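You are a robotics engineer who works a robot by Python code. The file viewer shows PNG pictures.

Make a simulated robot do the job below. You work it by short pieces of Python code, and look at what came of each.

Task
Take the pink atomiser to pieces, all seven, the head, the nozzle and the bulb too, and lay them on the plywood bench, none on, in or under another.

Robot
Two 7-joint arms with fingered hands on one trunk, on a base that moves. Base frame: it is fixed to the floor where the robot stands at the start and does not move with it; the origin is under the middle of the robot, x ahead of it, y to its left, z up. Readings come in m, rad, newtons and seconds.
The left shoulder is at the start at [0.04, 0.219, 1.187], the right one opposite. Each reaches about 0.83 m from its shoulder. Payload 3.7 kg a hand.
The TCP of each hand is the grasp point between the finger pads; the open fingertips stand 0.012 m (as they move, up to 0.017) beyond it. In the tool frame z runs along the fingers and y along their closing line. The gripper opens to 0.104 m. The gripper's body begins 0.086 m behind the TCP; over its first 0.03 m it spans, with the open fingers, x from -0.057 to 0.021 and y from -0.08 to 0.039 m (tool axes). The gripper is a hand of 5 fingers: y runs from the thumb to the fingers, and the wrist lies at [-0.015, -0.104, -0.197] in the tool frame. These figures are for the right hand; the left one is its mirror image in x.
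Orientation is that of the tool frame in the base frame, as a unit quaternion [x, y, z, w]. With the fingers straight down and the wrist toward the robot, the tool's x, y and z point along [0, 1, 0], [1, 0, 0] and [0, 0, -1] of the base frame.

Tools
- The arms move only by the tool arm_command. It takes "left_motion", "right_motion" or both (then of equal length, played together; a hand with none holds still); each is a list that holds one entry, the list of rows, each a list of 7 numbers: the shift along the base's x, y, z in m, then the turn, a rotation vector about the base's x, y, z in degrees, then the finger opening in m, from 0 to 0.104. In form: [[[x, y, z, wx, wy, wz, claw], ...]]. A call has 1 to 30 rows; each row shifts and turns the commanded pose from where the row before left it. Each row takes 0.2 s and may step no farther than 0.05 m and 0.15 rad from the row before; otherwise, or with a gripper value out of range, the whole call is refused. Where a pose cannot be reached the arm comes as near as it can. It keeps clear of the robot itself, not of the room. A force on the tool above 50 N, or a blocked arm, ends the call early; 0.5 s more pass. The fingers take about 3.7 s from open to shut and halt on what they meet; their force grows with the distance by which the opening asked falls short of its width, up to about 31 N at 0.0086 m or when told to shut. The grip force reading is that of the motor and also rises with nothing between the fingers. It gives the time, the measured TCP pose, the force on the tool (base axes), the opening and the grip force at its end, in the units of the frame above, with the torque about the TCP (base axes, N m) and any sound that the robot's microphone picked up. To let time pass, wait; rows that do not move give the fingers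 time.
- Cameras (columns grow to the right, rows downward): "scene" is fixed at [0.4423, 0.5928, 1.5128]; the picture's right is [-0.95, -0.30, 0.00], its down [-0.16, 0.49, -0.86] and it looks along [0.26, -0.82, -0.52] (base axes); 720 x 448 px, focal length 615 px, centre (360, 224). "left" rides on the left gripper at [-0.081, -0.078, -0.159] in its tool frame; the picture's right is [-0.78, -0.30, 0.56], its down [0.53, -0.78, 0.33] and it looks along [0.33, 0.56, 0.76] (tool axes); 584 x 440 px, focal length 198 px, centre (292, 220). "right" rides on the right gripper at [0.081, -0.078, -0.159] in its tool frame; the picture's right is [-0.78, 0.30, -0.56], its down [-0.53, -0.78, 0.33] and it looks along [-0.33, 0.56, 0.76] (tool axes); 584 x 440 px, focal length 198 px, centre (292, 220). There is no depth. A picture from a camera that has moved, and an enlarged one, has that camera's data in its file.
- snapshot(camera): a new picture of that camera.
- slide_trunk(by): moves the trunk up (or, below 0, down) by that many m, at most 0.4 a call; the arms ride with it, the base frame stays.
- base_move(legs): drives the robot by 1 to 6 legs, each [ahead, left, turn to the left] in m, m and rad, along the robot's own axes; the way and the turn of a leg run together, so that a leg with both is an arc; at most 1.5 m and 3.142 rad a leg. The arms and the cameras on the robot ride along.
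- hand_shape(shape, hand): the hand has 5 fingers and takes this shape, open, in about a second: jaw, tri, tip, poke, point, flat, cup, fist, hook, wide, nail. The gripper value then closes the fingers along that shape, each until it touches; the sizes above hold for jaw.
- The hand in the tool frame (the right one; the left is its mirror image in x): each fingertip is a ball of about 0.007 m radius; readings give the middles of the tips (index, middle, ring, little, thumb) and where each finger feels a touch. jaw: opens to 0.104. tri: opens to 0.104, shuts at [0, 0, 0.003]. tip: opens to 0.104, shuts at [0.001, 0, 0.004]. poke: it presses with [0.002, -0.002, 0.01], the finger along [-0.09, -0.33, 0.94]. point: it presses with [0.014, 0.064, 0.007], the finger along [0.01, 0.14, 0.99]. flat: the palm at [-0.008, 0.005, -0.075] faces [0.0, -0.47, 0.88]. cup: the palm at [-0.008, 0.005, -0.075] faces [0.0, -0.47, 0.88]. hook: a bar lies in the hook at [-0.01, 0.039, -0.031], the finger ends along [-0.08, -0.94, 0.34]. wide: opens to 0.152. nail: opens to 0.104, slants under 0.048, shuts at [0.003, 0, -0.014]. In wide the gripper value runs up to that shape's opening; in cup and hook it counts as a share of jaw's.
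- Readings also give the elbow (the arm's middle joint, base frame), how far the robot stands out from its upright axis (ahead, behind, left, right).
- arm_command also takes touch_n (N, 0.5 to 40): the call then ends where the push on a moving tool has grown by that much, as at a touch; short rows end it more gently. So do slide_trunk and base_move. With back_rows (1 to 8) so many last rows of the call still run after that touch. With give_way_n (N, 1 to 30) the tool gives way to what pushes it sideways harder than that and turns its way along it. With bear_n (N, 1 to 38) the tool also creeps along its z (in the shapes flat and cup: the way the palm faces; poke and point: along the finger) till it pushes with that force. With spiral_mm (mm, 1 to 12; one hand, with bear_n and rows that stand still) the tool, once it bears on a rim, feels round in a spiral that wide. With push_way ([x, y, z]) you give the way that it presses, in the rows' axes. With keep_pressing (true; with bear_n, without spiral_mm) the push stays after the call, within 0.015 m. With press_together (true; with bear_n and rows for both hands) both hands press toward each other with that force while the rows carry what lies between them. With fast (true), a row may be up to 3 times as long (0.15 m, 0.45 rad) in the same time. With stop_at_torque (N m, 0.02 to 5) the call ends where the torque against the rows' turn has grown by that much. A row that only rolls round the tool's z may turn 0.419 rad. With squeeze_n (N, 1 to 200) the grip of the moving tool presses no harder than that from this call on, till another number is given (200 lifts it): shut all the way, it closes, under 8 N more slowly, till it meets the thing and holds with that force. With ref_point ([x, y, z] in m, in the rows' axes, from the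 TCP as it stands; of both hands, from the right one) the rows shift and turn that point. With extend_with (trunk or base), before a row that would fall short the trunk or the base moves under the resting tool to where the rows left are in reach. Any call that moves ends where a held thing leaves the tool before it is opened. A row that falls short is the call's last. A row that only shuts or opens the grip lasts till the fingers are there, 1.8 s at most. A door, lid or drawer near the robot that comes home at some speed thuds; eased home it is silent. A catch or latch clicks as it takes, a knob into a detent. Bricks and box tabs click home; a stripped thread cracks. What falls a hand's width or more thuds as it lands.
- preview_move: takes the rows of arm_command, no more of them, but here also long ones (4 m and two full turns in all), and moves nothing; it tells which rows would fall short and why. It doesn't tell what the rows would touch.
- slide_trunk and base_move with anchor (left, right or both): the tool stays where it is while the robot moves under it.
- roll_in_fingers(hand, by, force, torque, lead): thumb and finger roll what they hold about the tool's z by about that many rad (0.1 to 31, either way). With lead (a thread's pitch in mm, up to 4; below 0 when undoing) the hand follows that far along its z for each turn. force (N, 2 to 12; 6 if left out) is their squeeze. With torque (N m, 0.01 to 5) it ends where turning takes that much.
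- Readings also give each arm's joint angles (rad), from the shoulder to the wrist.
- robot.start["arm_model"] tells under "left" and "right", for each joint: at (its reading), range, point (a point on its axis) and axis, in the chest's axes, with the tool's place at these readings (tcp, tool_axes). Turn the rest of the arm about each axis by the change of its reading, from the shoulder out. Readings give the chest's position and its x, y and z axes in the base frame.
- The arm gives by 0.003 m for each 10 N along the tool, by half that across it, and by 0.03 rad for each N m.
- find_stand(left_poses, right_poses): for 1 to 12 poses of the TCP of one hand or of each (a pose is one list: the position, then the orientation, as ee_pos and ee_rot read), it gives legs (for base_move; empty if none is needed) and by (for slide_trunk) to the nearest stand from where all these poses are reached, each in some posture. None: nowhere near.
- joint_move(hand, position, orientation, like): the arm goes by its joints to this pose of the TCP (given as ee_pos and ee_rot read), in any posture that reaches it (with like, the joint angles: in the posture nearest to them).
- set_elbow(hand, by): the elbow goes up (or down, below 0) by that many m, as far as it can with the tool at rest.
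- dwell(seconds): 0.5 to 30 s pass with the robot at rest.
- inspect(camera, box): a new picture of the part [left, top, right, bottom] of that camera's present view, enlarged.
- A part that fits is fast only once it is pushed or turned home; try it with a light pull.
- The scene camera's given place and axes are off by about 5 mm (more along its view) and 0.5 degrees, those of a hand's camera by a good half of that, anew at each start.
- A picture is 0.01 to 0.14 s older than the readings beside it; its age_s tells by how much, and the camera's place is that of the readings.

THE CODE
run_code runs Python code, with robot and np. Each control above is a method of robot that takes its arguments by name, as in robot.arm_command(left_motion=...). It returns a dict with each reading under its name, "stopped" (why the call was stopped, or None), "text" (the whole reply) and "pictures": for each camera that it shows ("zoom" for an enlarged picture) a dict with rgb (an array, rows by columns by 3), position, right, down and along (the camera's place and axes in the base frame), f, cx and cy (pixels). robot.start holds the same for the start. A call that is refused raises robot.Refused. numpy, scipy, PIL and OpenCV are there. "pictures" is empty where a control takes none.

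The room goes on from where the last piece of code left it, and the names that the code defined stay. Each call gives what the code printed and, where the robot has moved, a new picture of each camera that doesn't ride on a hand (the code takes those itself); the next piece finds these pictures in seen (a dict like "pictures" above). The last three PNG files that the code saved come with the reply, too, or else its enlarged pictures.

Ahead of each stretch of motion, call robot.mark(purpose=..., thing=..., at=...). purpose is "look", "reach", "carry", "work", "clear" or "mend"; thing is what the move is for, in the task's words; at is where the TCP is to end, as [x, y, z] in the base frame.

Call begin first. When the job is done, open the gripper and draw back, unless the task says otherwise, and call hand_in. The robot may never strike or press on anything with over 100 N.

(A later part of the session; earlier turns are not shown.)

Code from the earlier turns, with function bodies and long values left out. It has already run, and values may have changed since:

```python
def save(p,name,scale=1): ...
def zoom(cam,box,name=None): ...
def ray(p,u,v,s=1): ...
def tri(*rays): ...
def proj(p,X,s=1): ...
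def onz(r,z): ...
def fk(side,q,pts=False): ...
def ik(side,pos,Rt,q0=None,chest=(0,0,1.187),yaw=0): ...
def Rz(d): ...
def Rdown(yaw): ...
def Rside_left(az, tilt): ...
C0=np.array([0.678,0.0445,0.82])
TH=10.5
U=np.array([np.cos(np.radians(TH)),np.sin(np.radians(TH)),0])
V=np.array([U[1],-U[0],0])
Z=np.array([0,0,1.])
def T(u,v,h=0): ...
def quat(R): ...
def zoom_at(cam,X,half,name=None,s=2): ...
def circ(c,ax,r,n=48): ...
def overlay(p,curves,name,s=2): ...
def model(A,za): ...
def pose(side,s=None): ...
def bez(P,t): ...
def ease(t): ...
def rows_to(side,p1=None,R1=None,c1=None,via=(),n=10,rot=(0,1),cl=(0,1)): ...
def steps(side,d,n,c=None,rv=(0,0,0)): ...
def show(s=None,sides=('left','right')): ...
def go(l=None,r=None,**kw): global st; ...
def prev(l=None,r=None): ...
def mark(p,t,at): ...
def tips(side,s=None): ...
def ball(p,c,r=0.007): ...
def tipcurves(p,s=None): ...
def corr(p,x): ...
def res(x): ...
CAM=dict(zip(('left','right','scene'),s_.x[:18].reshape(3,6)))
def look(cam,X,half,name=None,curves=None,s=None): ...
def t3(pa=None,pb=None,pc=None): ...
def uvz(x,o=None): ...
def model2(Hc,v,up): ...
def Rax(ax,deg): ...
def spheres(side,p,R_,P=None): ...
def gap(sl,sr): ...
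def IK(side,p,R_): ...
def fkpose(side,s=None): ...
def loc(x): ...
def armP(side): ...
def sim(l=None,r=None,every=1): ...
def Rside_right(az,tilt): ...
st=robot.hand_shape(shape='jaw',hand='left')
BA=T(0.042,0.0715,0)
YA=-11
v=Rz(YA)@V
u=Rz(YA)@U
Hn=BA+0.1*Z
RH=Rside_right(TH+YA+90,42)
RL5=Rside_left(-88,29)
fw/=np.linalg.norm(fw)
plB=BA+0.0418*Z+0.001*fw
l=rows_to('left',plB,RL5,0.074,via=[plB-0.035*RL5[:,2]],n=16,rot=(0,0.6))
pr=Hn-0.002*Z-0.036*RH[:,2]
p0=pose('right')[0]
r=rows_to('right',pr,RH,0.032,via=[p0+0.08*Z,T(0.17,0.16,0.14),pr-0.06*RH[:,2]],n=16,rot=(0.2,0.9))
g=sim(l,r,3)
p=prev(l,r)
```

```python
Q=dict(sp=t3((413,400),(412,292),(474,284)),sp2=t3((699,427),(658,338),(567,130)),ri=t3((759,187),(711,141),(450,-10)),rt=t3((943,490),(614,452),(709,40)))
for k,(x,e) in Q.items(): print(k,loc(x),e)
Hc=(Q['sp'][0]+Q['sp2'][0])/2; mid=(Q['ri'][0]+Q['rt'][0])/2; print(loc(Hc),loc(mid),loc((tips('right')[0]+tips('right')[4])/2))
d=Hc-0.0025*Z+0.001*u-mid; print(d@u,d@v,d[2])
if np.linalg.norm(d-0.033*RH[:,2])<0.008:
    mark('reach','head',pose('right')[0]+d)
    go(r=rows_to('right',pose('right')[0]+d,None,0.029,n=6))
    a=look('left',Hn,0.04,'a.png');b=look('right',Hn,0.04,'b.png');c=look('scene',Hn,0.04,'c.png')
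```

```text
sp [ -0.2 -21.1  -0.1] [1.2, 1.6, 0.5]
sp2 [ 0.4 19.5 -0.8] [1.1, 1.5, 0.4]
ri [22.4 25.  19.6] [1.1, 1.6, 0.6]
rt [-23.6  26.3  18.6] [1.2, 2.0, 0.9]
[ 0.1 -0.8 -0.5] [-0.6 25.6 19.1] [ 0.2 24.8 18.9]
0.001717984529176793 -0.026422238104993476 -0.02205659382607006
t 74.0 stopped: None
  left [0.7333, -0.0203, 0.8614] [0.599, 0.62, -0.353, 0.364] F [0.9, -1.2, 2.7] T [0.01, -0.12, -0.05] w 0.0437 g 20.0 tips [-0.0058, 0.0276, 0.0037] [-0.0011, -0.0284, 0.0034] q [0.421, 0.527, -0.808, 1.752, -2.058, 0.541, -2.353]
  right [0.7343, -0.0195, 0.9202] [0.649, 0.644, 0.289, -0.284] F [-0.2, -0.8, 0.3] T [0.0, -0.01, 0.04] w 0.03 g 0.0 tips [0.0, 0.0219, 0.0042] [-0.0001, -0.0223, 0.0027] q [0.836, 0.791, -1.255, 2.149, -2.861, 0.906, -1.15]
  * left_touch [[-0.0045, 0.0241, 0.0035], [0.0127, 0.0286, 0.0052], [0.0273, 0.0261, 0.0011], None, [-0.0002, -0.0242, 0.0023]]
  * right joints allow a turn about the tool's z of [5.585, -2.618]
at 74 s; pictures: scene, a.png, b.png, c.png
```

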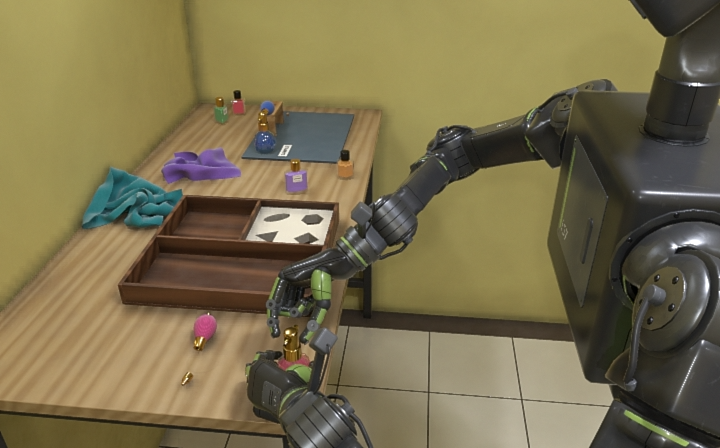

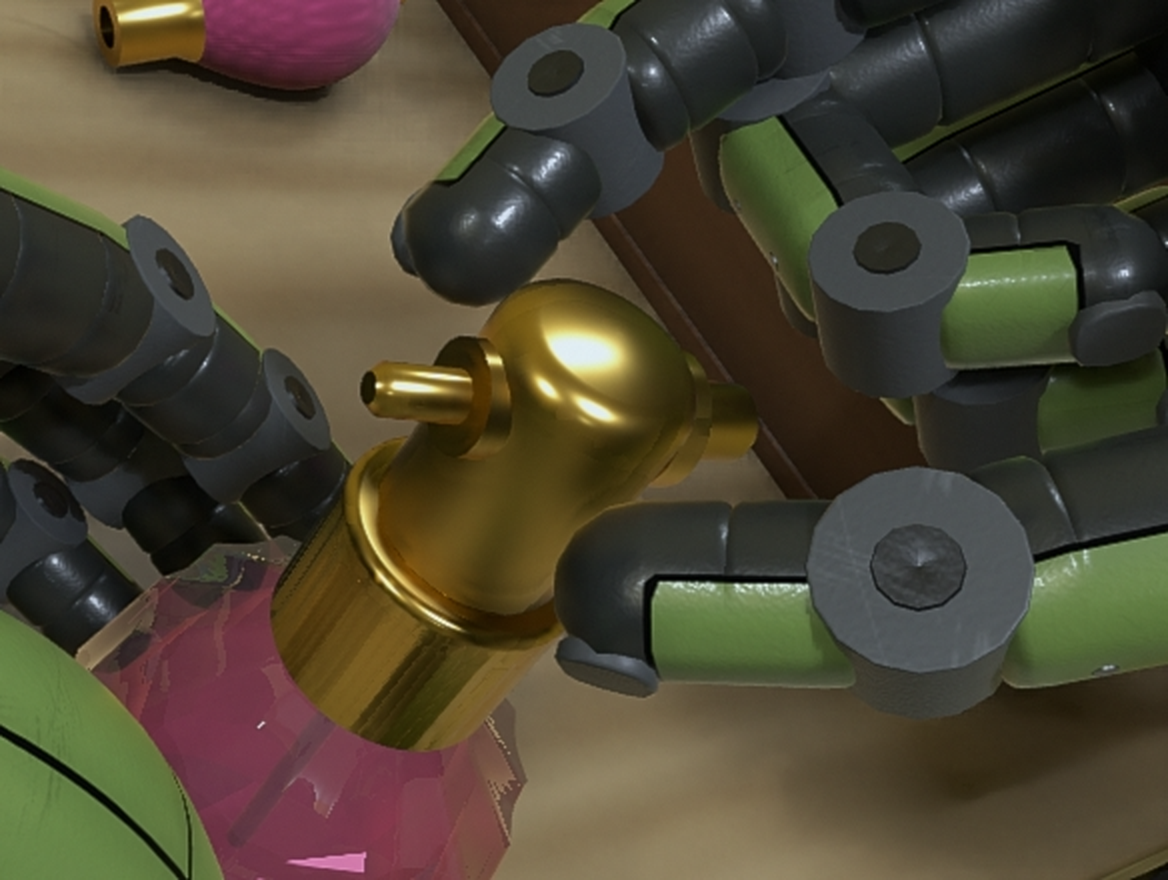

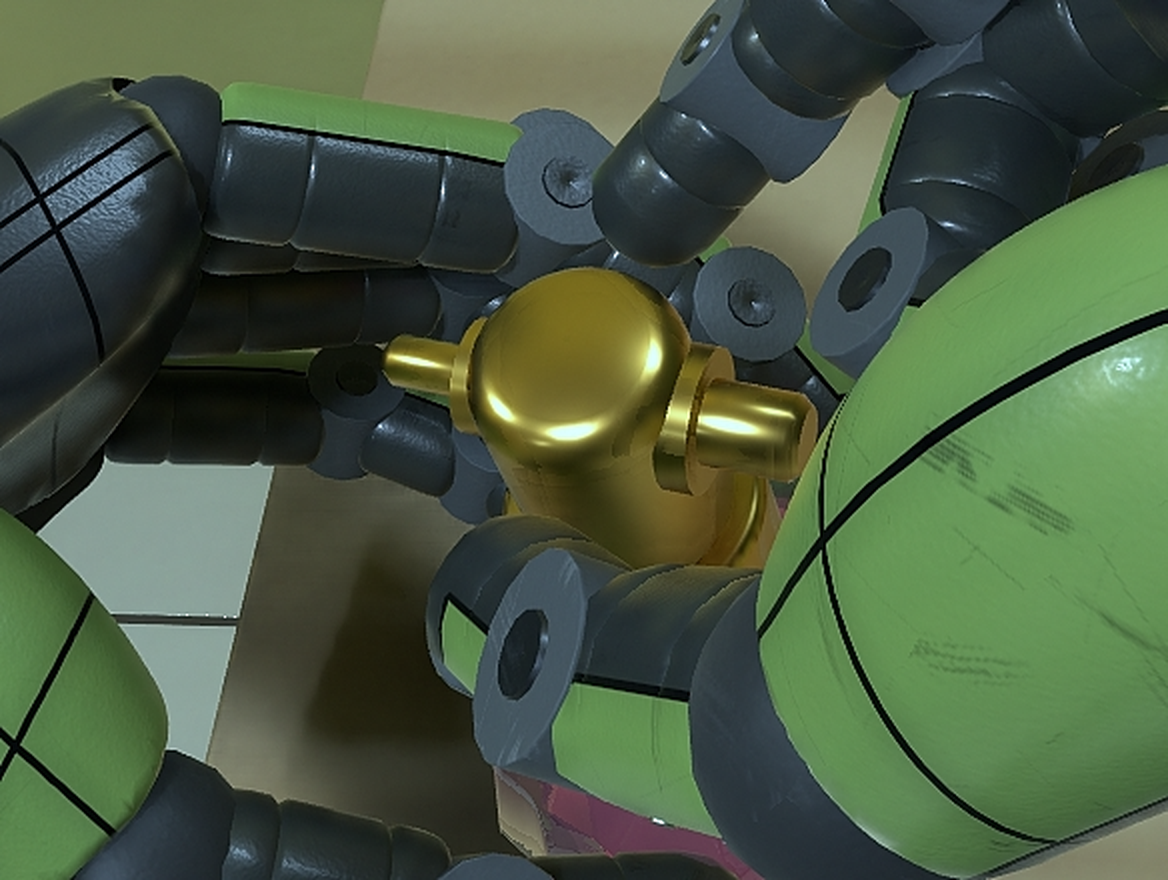

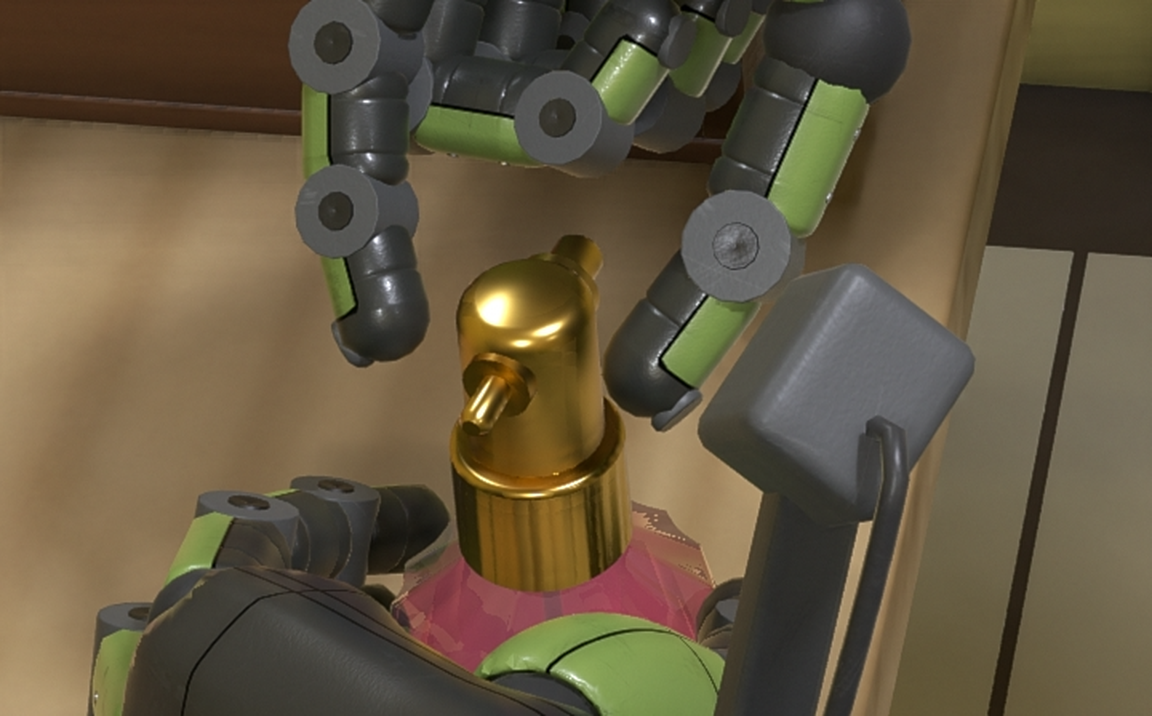

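```python
Q=dict(sp=t3((370,390),(390,360),(473,428)),sp2=t3((730,421),(800,436),(578,258)),ri=t3((479,233),(662,195),(382,315)),rt=t3((646,591),(513,606),(653,371)))
Hc=(Q['sp'][0]+Q['sp2'][0])/2; mid=(Q['ri'][0]+Q['rt'][0])/2; print(loc(Hc),loc(mid))
if abs((mid-Hc)@v)<0.0016:
    mark('reach','head',pose('right')[0])
    go(r=steps('right',[0,0,0],2,0.0),squeeze_n=11)
    if 0.012<st['right_gripper_width']<0.022 and np.linalg.norm(st['right_mean force'])<4:
        mark('work','head',pose('right')[0]+0.005*Z)
        go(r=steps('right',0.005*Z,5)+steps('right',[0,0,0],2))
    a=look('left',Hn,0.04,'a.png');b=look('right',Hn,0.04,'b.png');c=look('scene',Hn,0.04,'c.png')
```

```text
[-0.6 -2.2  0.5] [ 0.8 -2.3  0.1]
t 75.7 stopped: None
  left [0.7333, -0.0202, 0.8614] [0.598, 0.621, -0.352, 0.364] F [1.0, -0.1, 1.6] T [0.01, -0.01, 0.01] w 0.0438 g 20.0 tips [-0.0058, 0.0276, 0.0037] [-0.0003, -0.029, 0.0028] q [0.421, 0.527, -0.808, 1.752, -2.059, 0.543, -2.349]
  right [0.7342, -0.0205, 0.92] [0.649, 0.644, 0.288, -0.284] F [-1.7, 0.1, 0.4] T [0.0, 0.02, 0.0] w 0.0162 g 10.8 tips [0.0018, 0.0125, 0.0035] [0.0012, -0.0167, 0.0042] q [0.834, 0.789, -1.255, 2.149, -2.861, 0.908, -1.15]
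  * left_mean force [0.84, -0.22, 1.28]
  * left_touch [[-0.0047, 0.0237, 0.0026], [0.011, 0.029, 0.0049], [0.027, 0.0269, 0.0008], None, [0.0004, -0.0247, 0.0018]]
  * right_mean force [-0.39, -0.14, -0.06]
  * right_touch [[0.0016, 0.0096, 0.0049], None, None, None, [0.0009, -0.0121, 0.0028]]
  * right joints allow a turn about the tool's z of [5.585, -2.618]
t 77.3 stopped: None
  left [0.7323, -0.0212, 0.8646] [0.599, 0.619, -0.352, 0.366] F [-0.2, -0.3, 4.6] T [0.04, -0.05, 0.0] w 0.0438 g 20.0 tips [-0.0058, 0.0276, 0.0037] [-0.0017, -0.0293, 0.0026] q [0.421, 0.529, -0.806, 1.756, -2.056, 0.539, -2.351]
  right [0.7339, -0.0194, 0.9247] [0.649, 0.644, 0.289, -0.283] F [0.0, 0.3, -7.3] T [0.03, -0.03, 0.0] w 0.0169 g 11.2 tips [-0.0002, 0.0129, 0.0039] [-0.0013, -0.0173, 0.0022] q [0.843, 0.789, -1.251, 2.157, -2.85, 0.92, -1.152]
  * left_mean force [0.25, -0.19, 4.91]
  * left_touch [[-0.0046, 0.0245, 0.0035], [0.0107, 0.0288, 0.0049], [0.0259, 0.0275, 0.0007], None, [0.0001, -0.0247, 0.0015]]
  * right_mean force [0.47, -0.41, -6.82]
  * right_touch [[0.0001, 0.0086, 0.0025], None, None, None, [-0.0006, -0.0122, 0.0022]]
  * right joints allow a turn about the tool's z of [5.585, -2.618]
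at 77 s; pictures: scene, a.png, b.png, c.png
```

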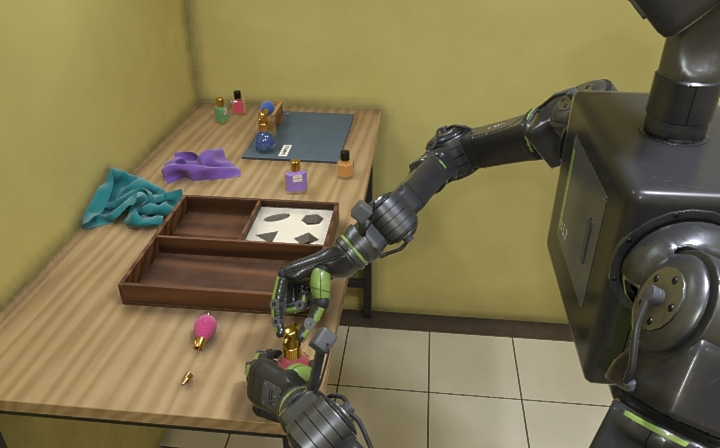

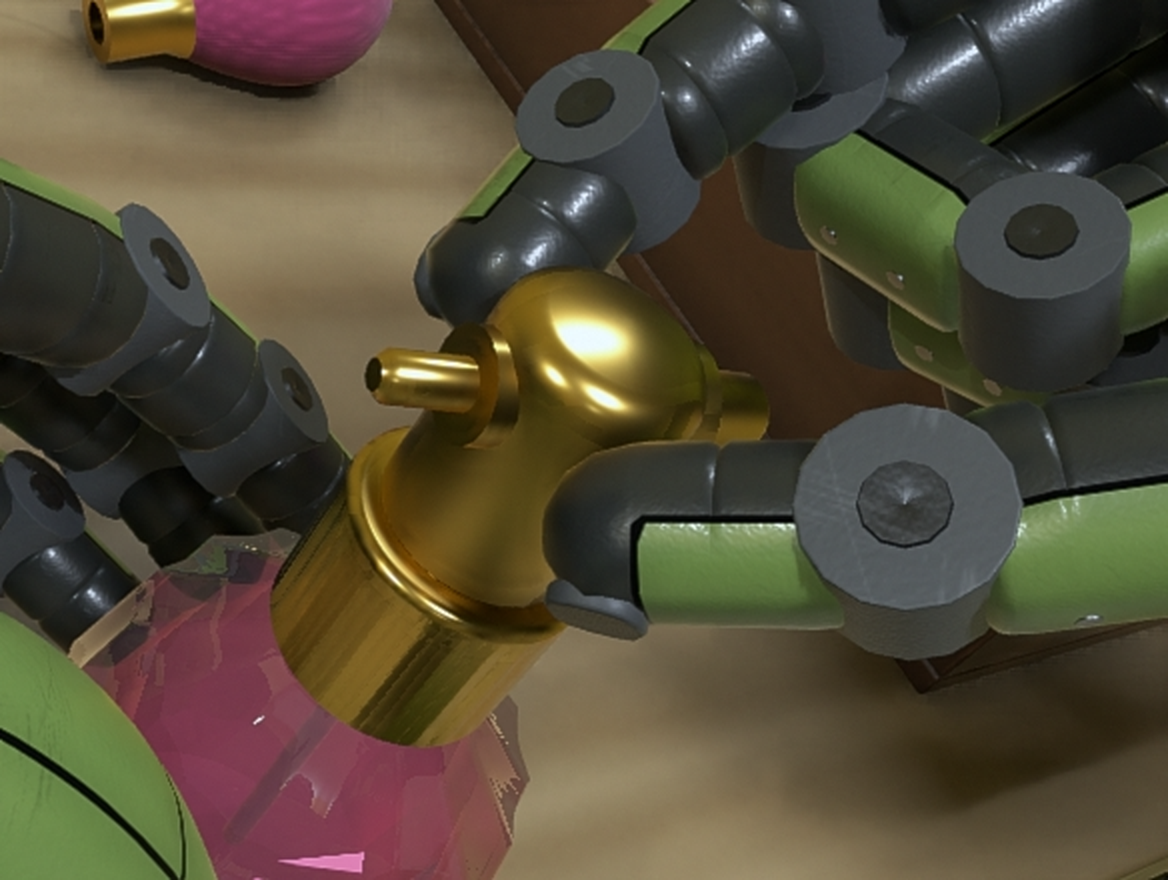

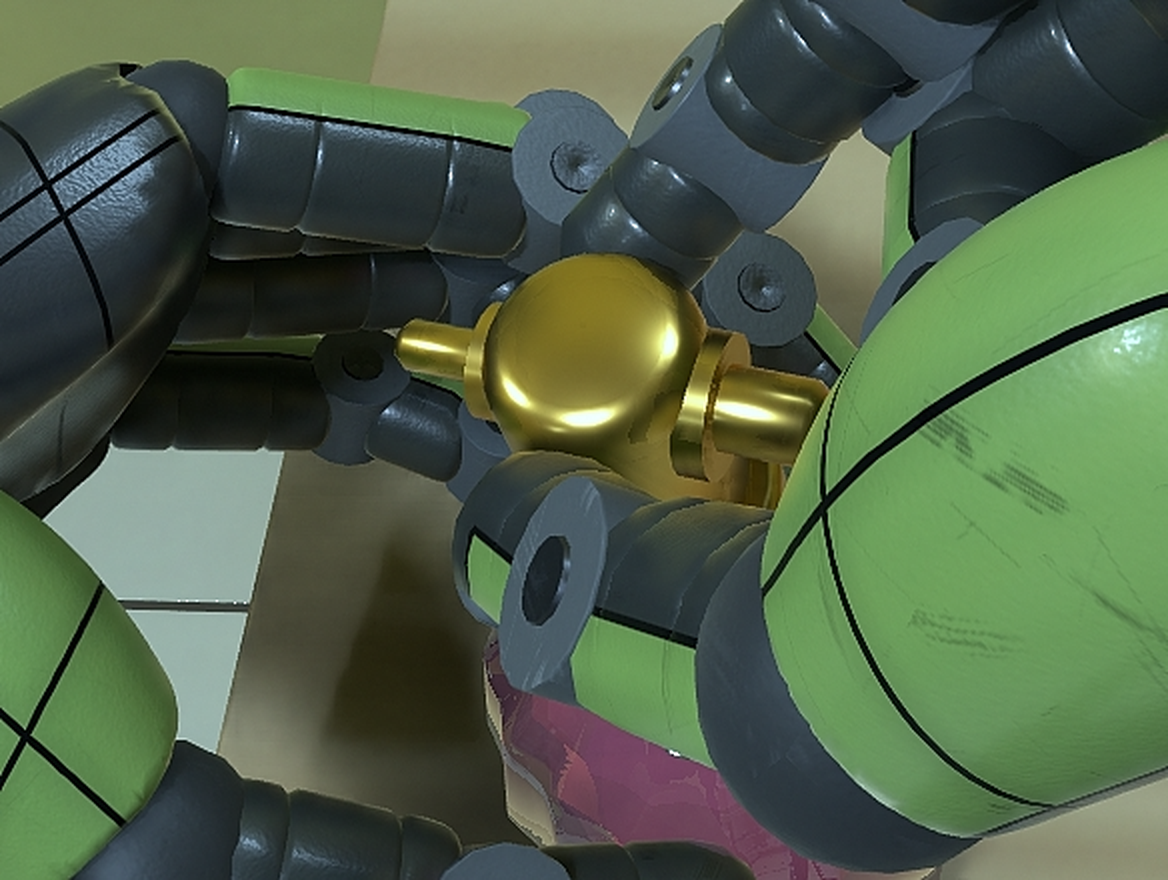

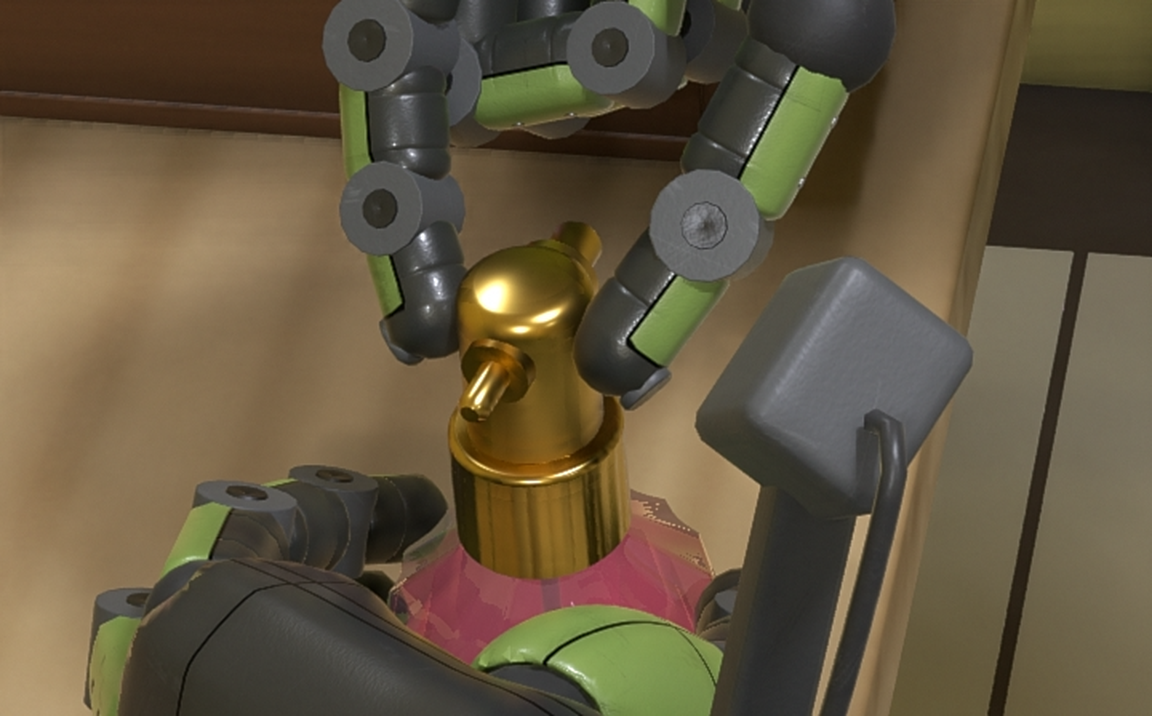

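```python
mark('work','head',pose('right')[0]+0.003*Z)
go(r=steps('right',[0,0,0],1)+steps('right',0.003*Z,4)+steps('right',[0,0,0],2),squeeze_n=13.5)
a=look('left',Hn,0.04,'a.png');b=look('right',Hn,0.04,'b.png');c=look('scene',Hn,0.04,'c.png')
```

```text
t 78.8 stopped: None
  left [0.7328, -0.0203, 0.8657] [0.598, 0.619, -0.352, 0.368] F [-0.9, -0.8, 7.0] T [0.02, -0.08, 0.03] w 0.0432 g 20.3 tips [-0.0058, 0.0276, 0.0037] [-0.0017, -0.0293, 0.0029] q [0.421, 0.531, -0.805, 1.758, -2.056, 0.538, -2.351]
  right [0.7344, -0.0188, 0.9278] [0.649, 0.644, 0.289, -0.283] F [1.7, -0.6, -8.5] T [-0.01, -0.04, -0.02] w 0.0155 g 13.7 tips [-0.0001, 0.0136, 0.0033] [-0.0009, -0.0157, 0.0017] q [0.846, 0.789, -1.25, 2.162, -2.847, 0.927, -1.154]
  * left_mean force [-1.19, -0.34, 6.89]
  * left_touch [[-0.0046, 0.0239, 0.0031], [0.0111, 0.0286, 0.005], [0.0263, 0.026, 0.0008], None, [-0.0008, -0.0246, 0.0018]]
  * right_mean force [1.17, 0.52, -9.29]
  * right_touch [[-0.0005, 0.0104, 0.0042], None, None, None, [-0.0013, -0.0116, 0.0023]]
  * right joints allow a turn about the tool's z of [5.585, -2.618]
at 79 s; pictures: scene, a.png, b.png, c.png
```

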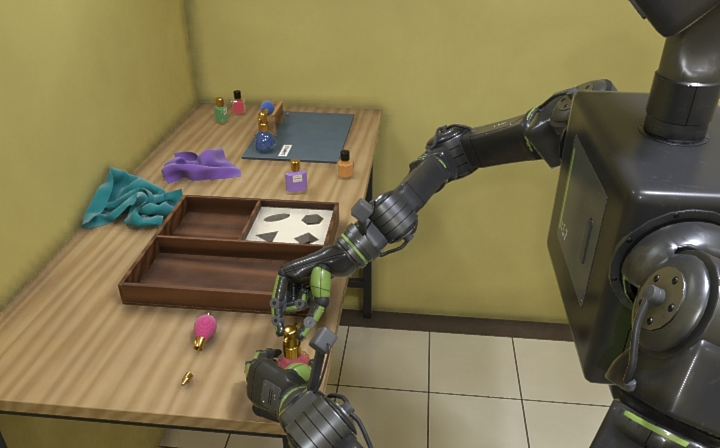

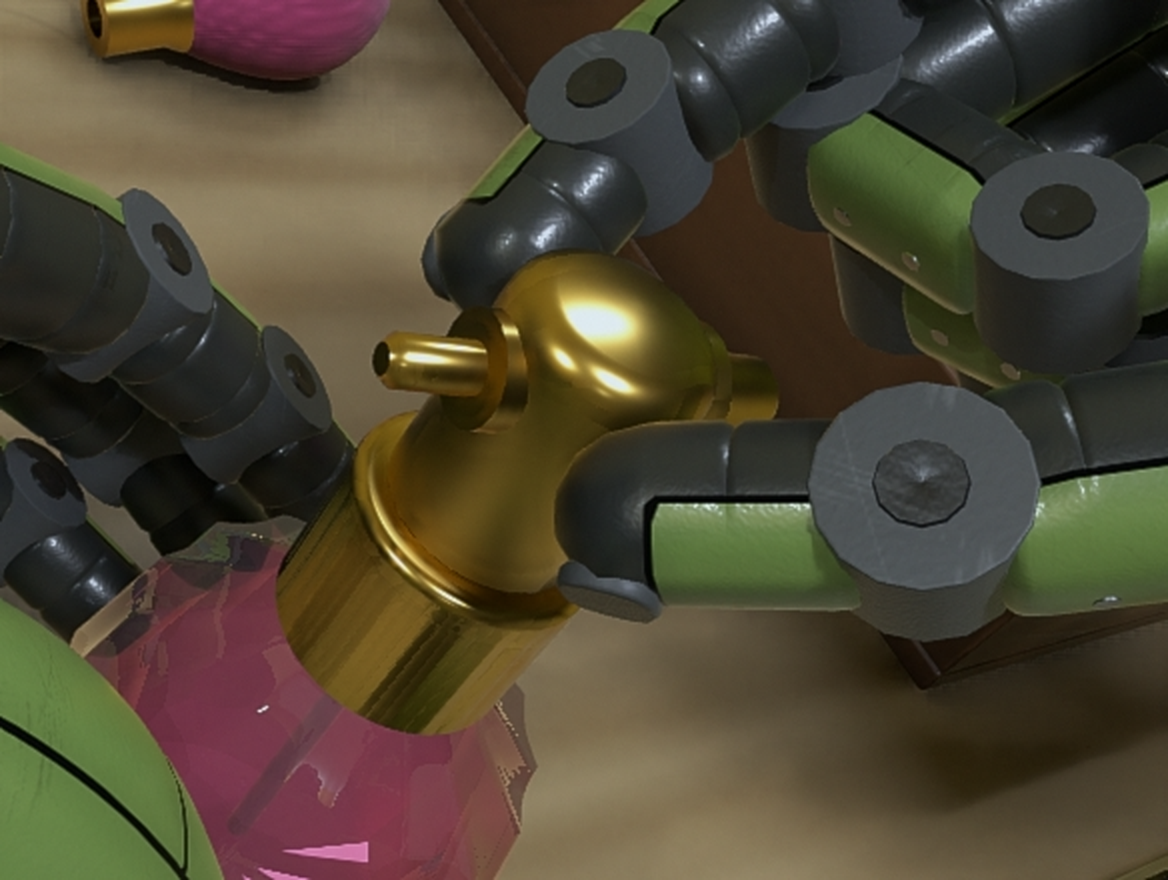

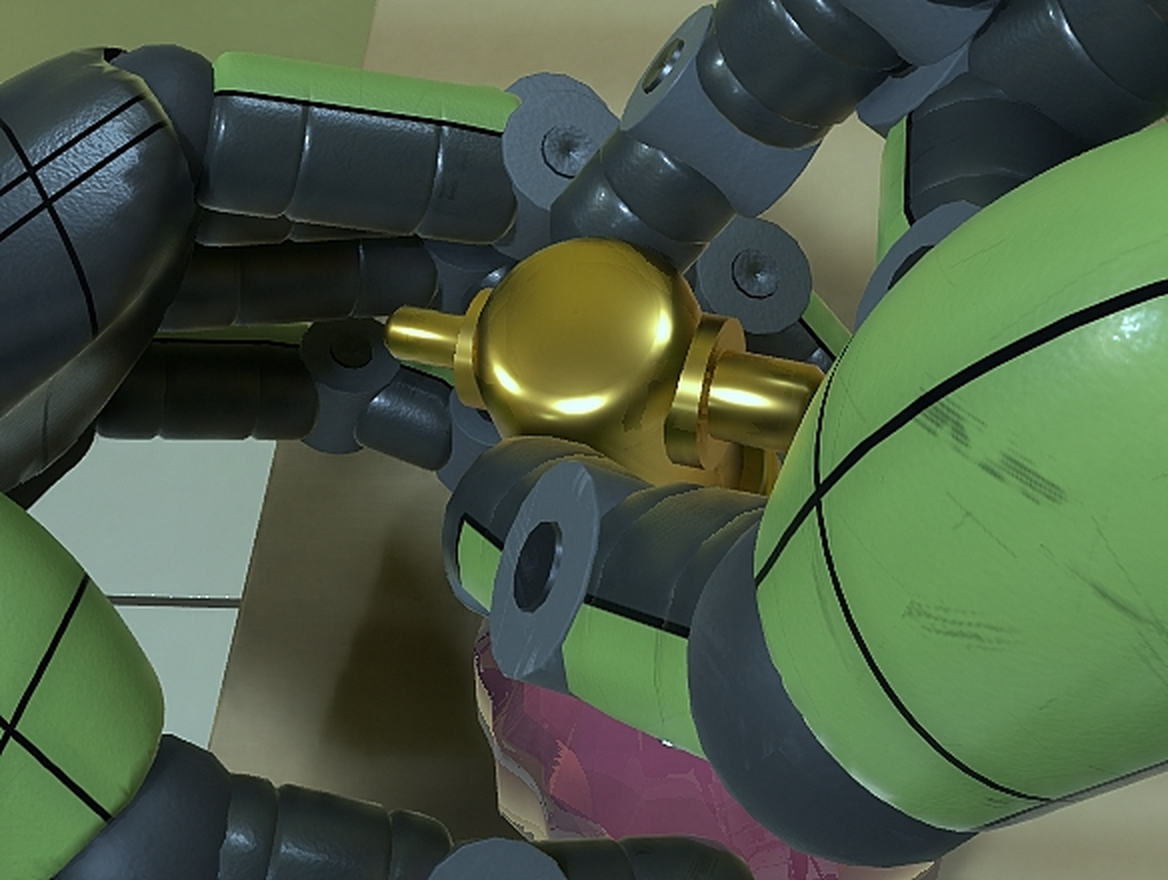

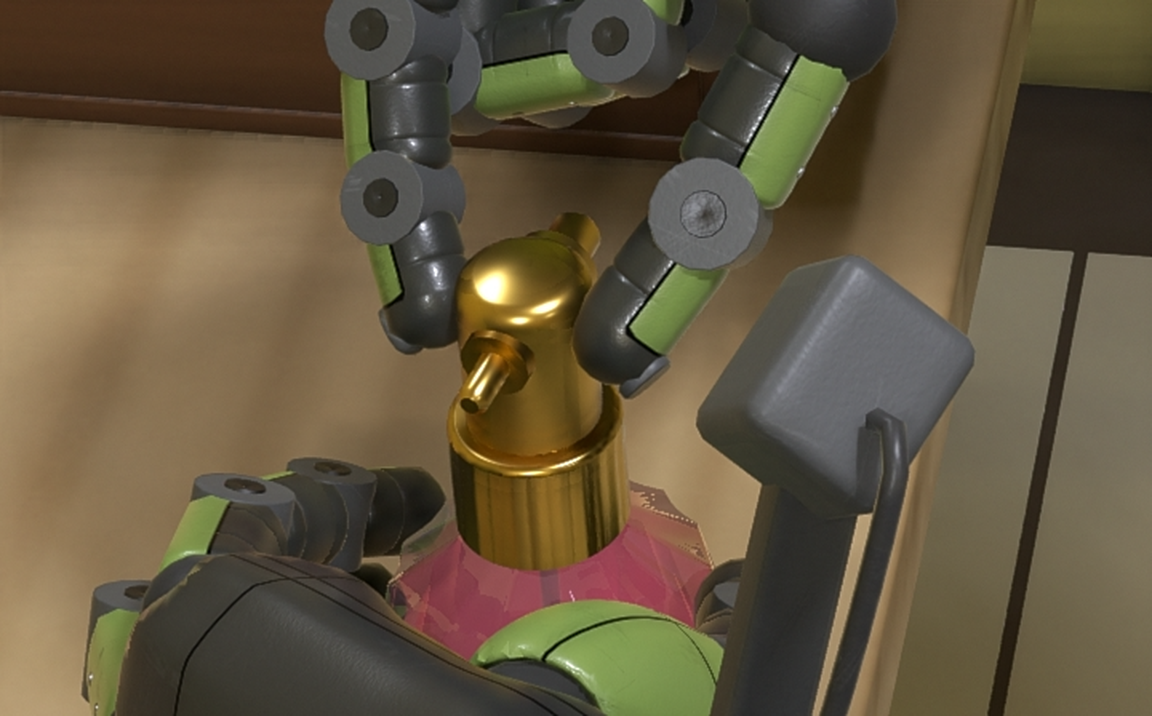

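```python
mark('work','head',pose('right')[0]+0.004*Z)
go(r=steps('right',[0,0,0],1)+steps('right',0.004*Z+0.0005*u,4)+steps('right',[0,0,0],2),squeeze_n=16)
a=look('left',Hn,0.04,'a.png');b=look('right',Hn,0.04,'b.png');c=look('scene',Hn,0.04,'c.png')
```

```text
t 80.5 stopped: None
  left [0.7321, -0.0203, 0.8629] [0.599, 0.621, -0.352, 0.364] F [0.3, 0.4, 1.0] T [0.07, -0.03, 0.04] w 0.0432 g 20.4 tips [-0.0058, 0.0276, 0.0037] [-0.0005, -0.0291, 0.0029] q [0.419, 0.529, -0.808, 1.752, -2.056, 0.539, -2.353]
  right [0.7341, -0.0188, 0.9318] [0.649, 0.644, 0.289, -0.283] F [-0.6, 0.4, -0.1] T [0.02, -0.05, 0.01] w 0.0159 g 15.9 tips [0.0006, 0.0123, 0.0038] [0.0014, -0.0162, 0.0021] q [0.86, 0.791, -1.246, 2.169, -2.829, 0.934, -1.157]
  * left_mean force [-0.36, -0.08, 0.37]
  * left_touch [[-0.0042, 0.024, 0.0025], [0.0112, 0.029, 0.0053], [0.0267, 0.0271, 0.0007], None, [0.0012, -0.0244, 0.0016]]
  * right_mean force [-0.3, 0.03, -0.22]
  * right_touch [[0.0012, 0.009, 0.0025], None, None, None, [0.0013, -0.0111, 0.0027]]
  * right joints allow a turn about the tool's z of [5.585, -2.618]
  * heard pop
at 81 s; pictures: scene, a.png, b.png, c.png
```

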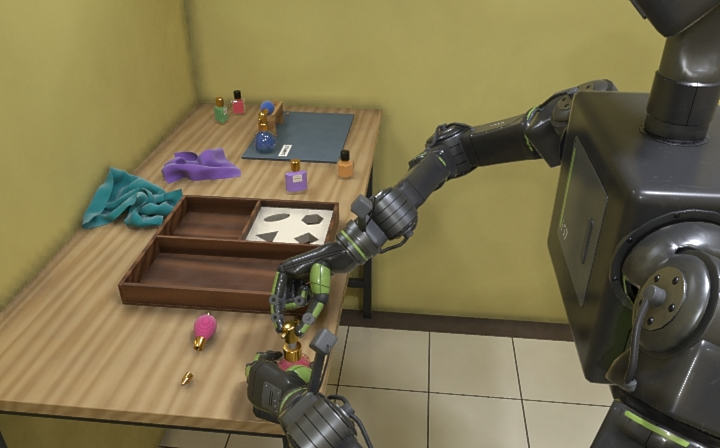

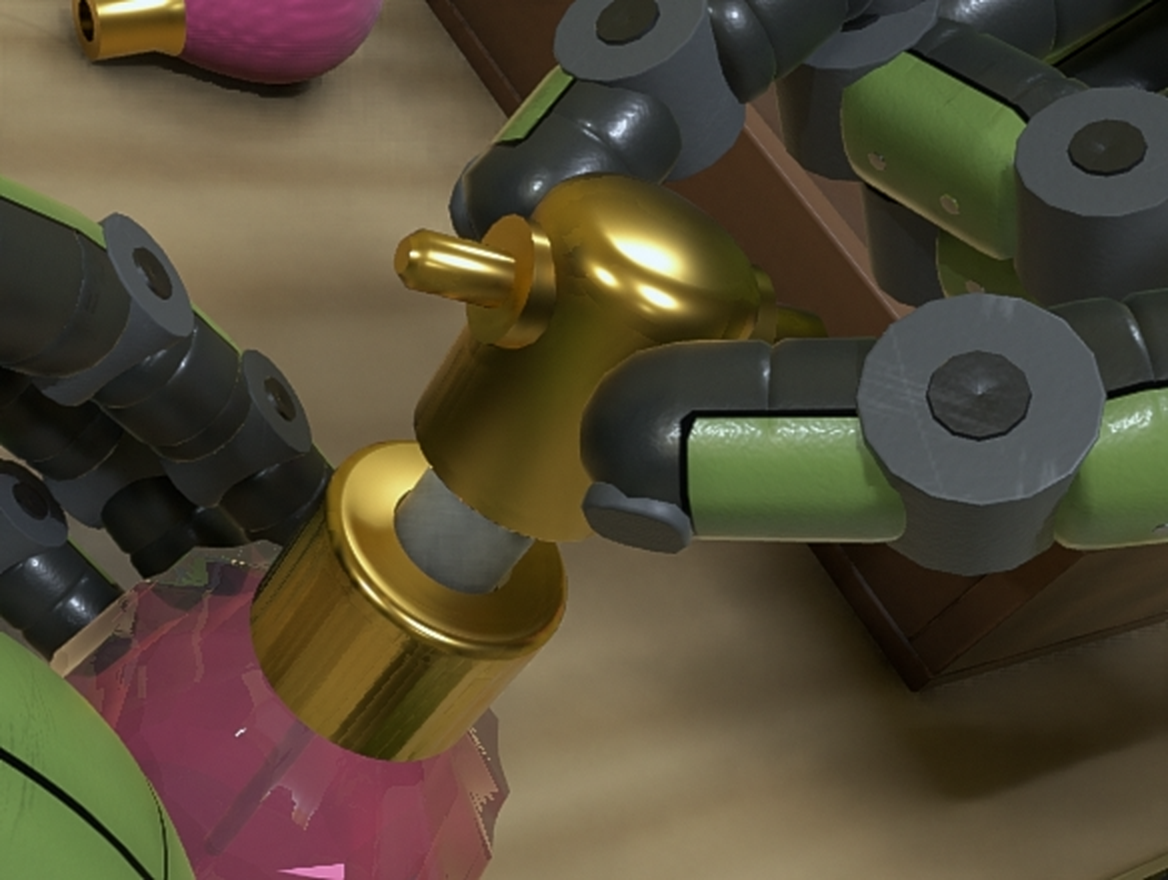

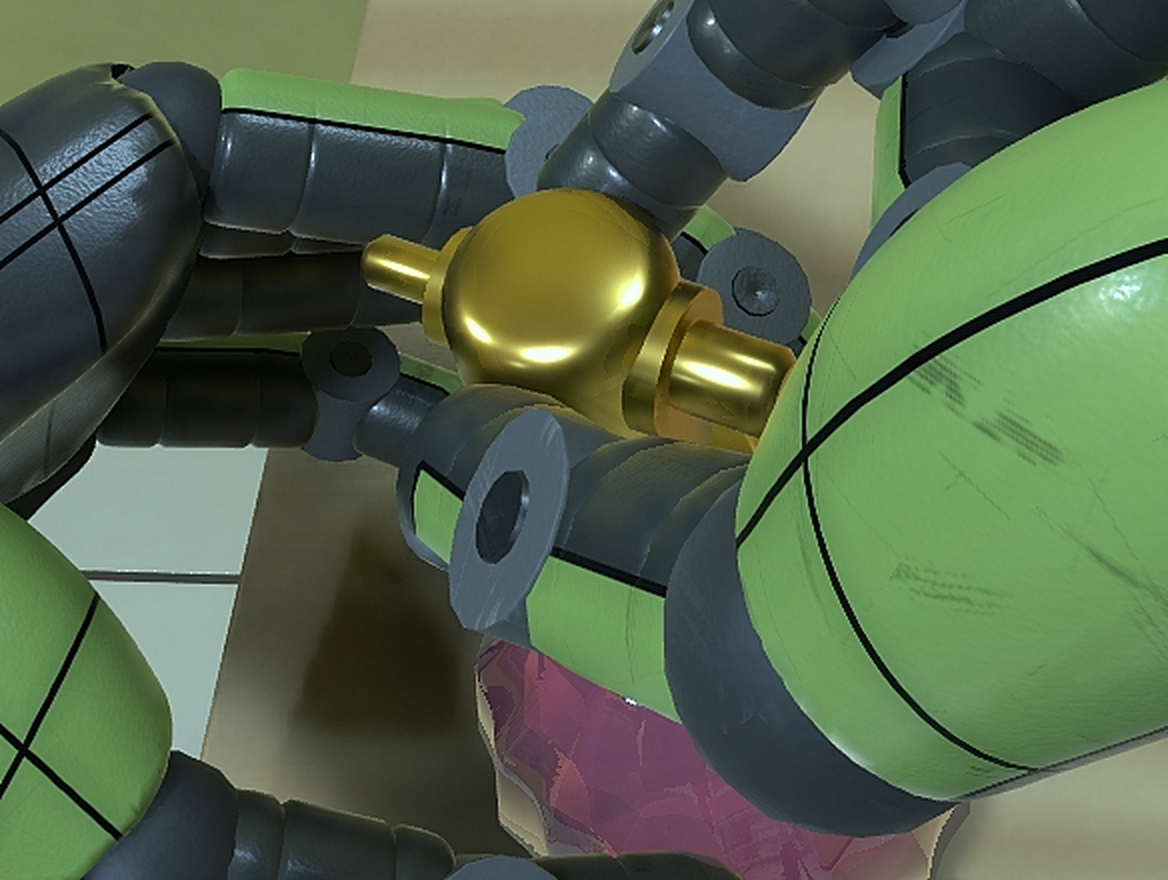

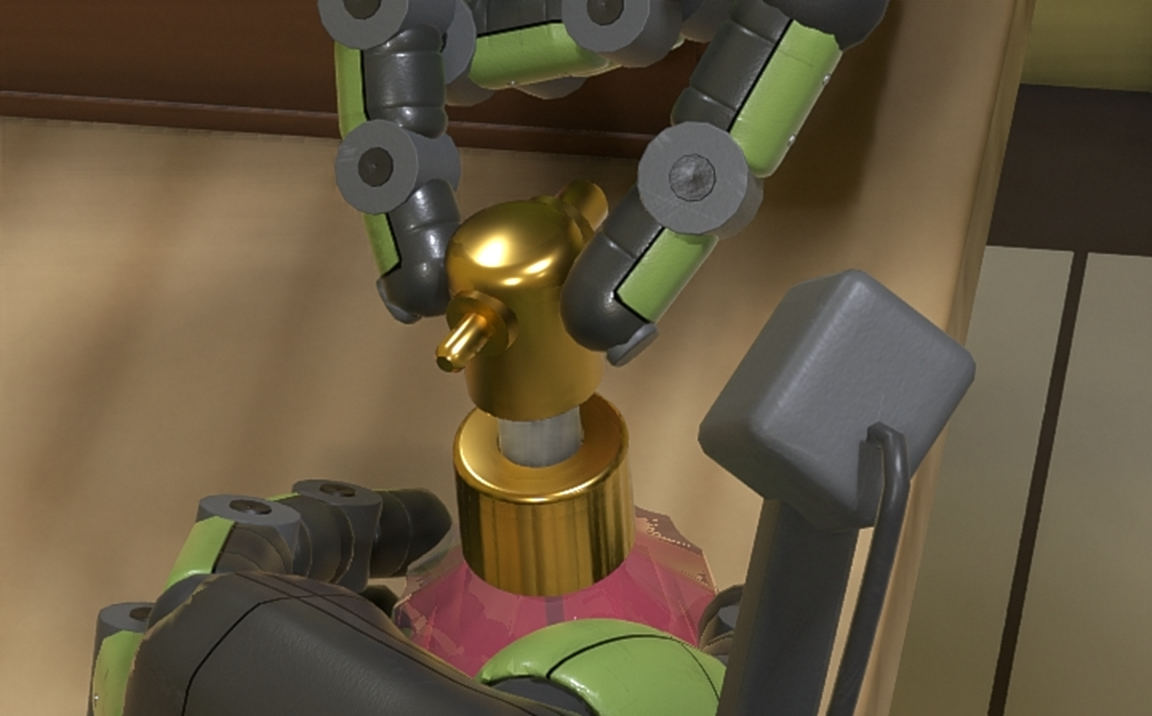

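```python
S1=corr(seen['scene'],CAM['scene'])
print('bulb',uvz(onz(ray(S1,205,326),0.838),C0),uvz(onz(ray(S1,198,348),0.828),C0),'tray top',[ (h,proj(S1,T(0.042,0.233,h)).round(0)) for h in (0,0.04,0.045)])
pH=T(0.135,0.105,0.023); RH2=Rside_right(83,43)
p0=pose('right')[0]
r=steps('right',0.005*Z,2)+steps('right',0.01*Z,2)
st['right_ee_pos']=list(p0+0.015*Z)
r+=rows_to('right',pH+0.016*Z,RH2,0.0,via=[p0+0.04*Z,T(0.12,0.13,0.16),pH+0.07*Z],n=14)
st['right_ee_pos']=list(p0)
g=sim(None,r,3); p=prev(None,r)
if g>0.02 and 'every row' in p['text']:
    mark('carry','head',pH); go(r=r,squeeze_n=9)
    a=look('left',pH,0.05,'a.png');b=look('right',pH,0.06,'b.png');c=look('scene',T(0.11,0.1,0.04),0.07,'c.png')
```

```text
bulb [213.4958 168.5215  18.    ] [212.2102 126.1336   8.    ] tray top [(0, array([314., 317.])), (0.04, array([313., 299.])), (0.045, array([313., 296.]))]
gaps [(0.098, (5, 5)), (0.104, (5, 5)), (0.115, (5, 5)), (0.132, (5, 5)), (0.13, (5, 5)), (0.117, (5, 5))]
every row is in reach
right fingertips at the last pose, as now bent (base frame): [[0.844, -0.033, 0.858], [0.822, -0.084, 0.894], [0.818, -0.1, 0.887], [0.816, -0.111, 0.881], [0.815, -0.031, 0.86]]
t 84.5 stopped: None
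  left [0.7322, -0.0203, 0.863] [0.599, 0.62, -0.352, 0.365] F [-0.7, 1.0, 0.4] T [0.07, -0.04, 0.03] w 0.0426 g 20.1 tips [-0.0058, 0.0276, 0.0037] [-0.0008, -0.0298, 0.0032] q [0.419, 0.529, -0.808, 1.752, -2.056, 0.538, -2.353]
  right [0.8303, -0.0344, 0.8594] [0.686, 0.608, 0.3, -0.264] F [0.1, -0.1, -0.9] T [0.02, -0.01, 0.0] w 0.0162 g 9.2 tips [0.0025, 0.0137, 0.0039] [0.0008, -0.0168, 0.0029] q [0.803, 0.689, -1.213, 1.763, -2.864, 0.714, -1.21]
  * left_touch [[-0.0041, 0.0228, 0.0034], [0.0114, 0.0288, 0.0047], [0.0269, 0.0271, -0.0004], None, [0.0015, -0.0248, 0.003]]
  * right_touch [[0.001, 0.0087, 0.004], None, None, None, [0.0015, -0.0123, 0.0019]]
  * right joints allow a turn about the tool's z of [5.76, -2.793]
at 85 s; pictures: scene, a.png, b.png, c.png
```

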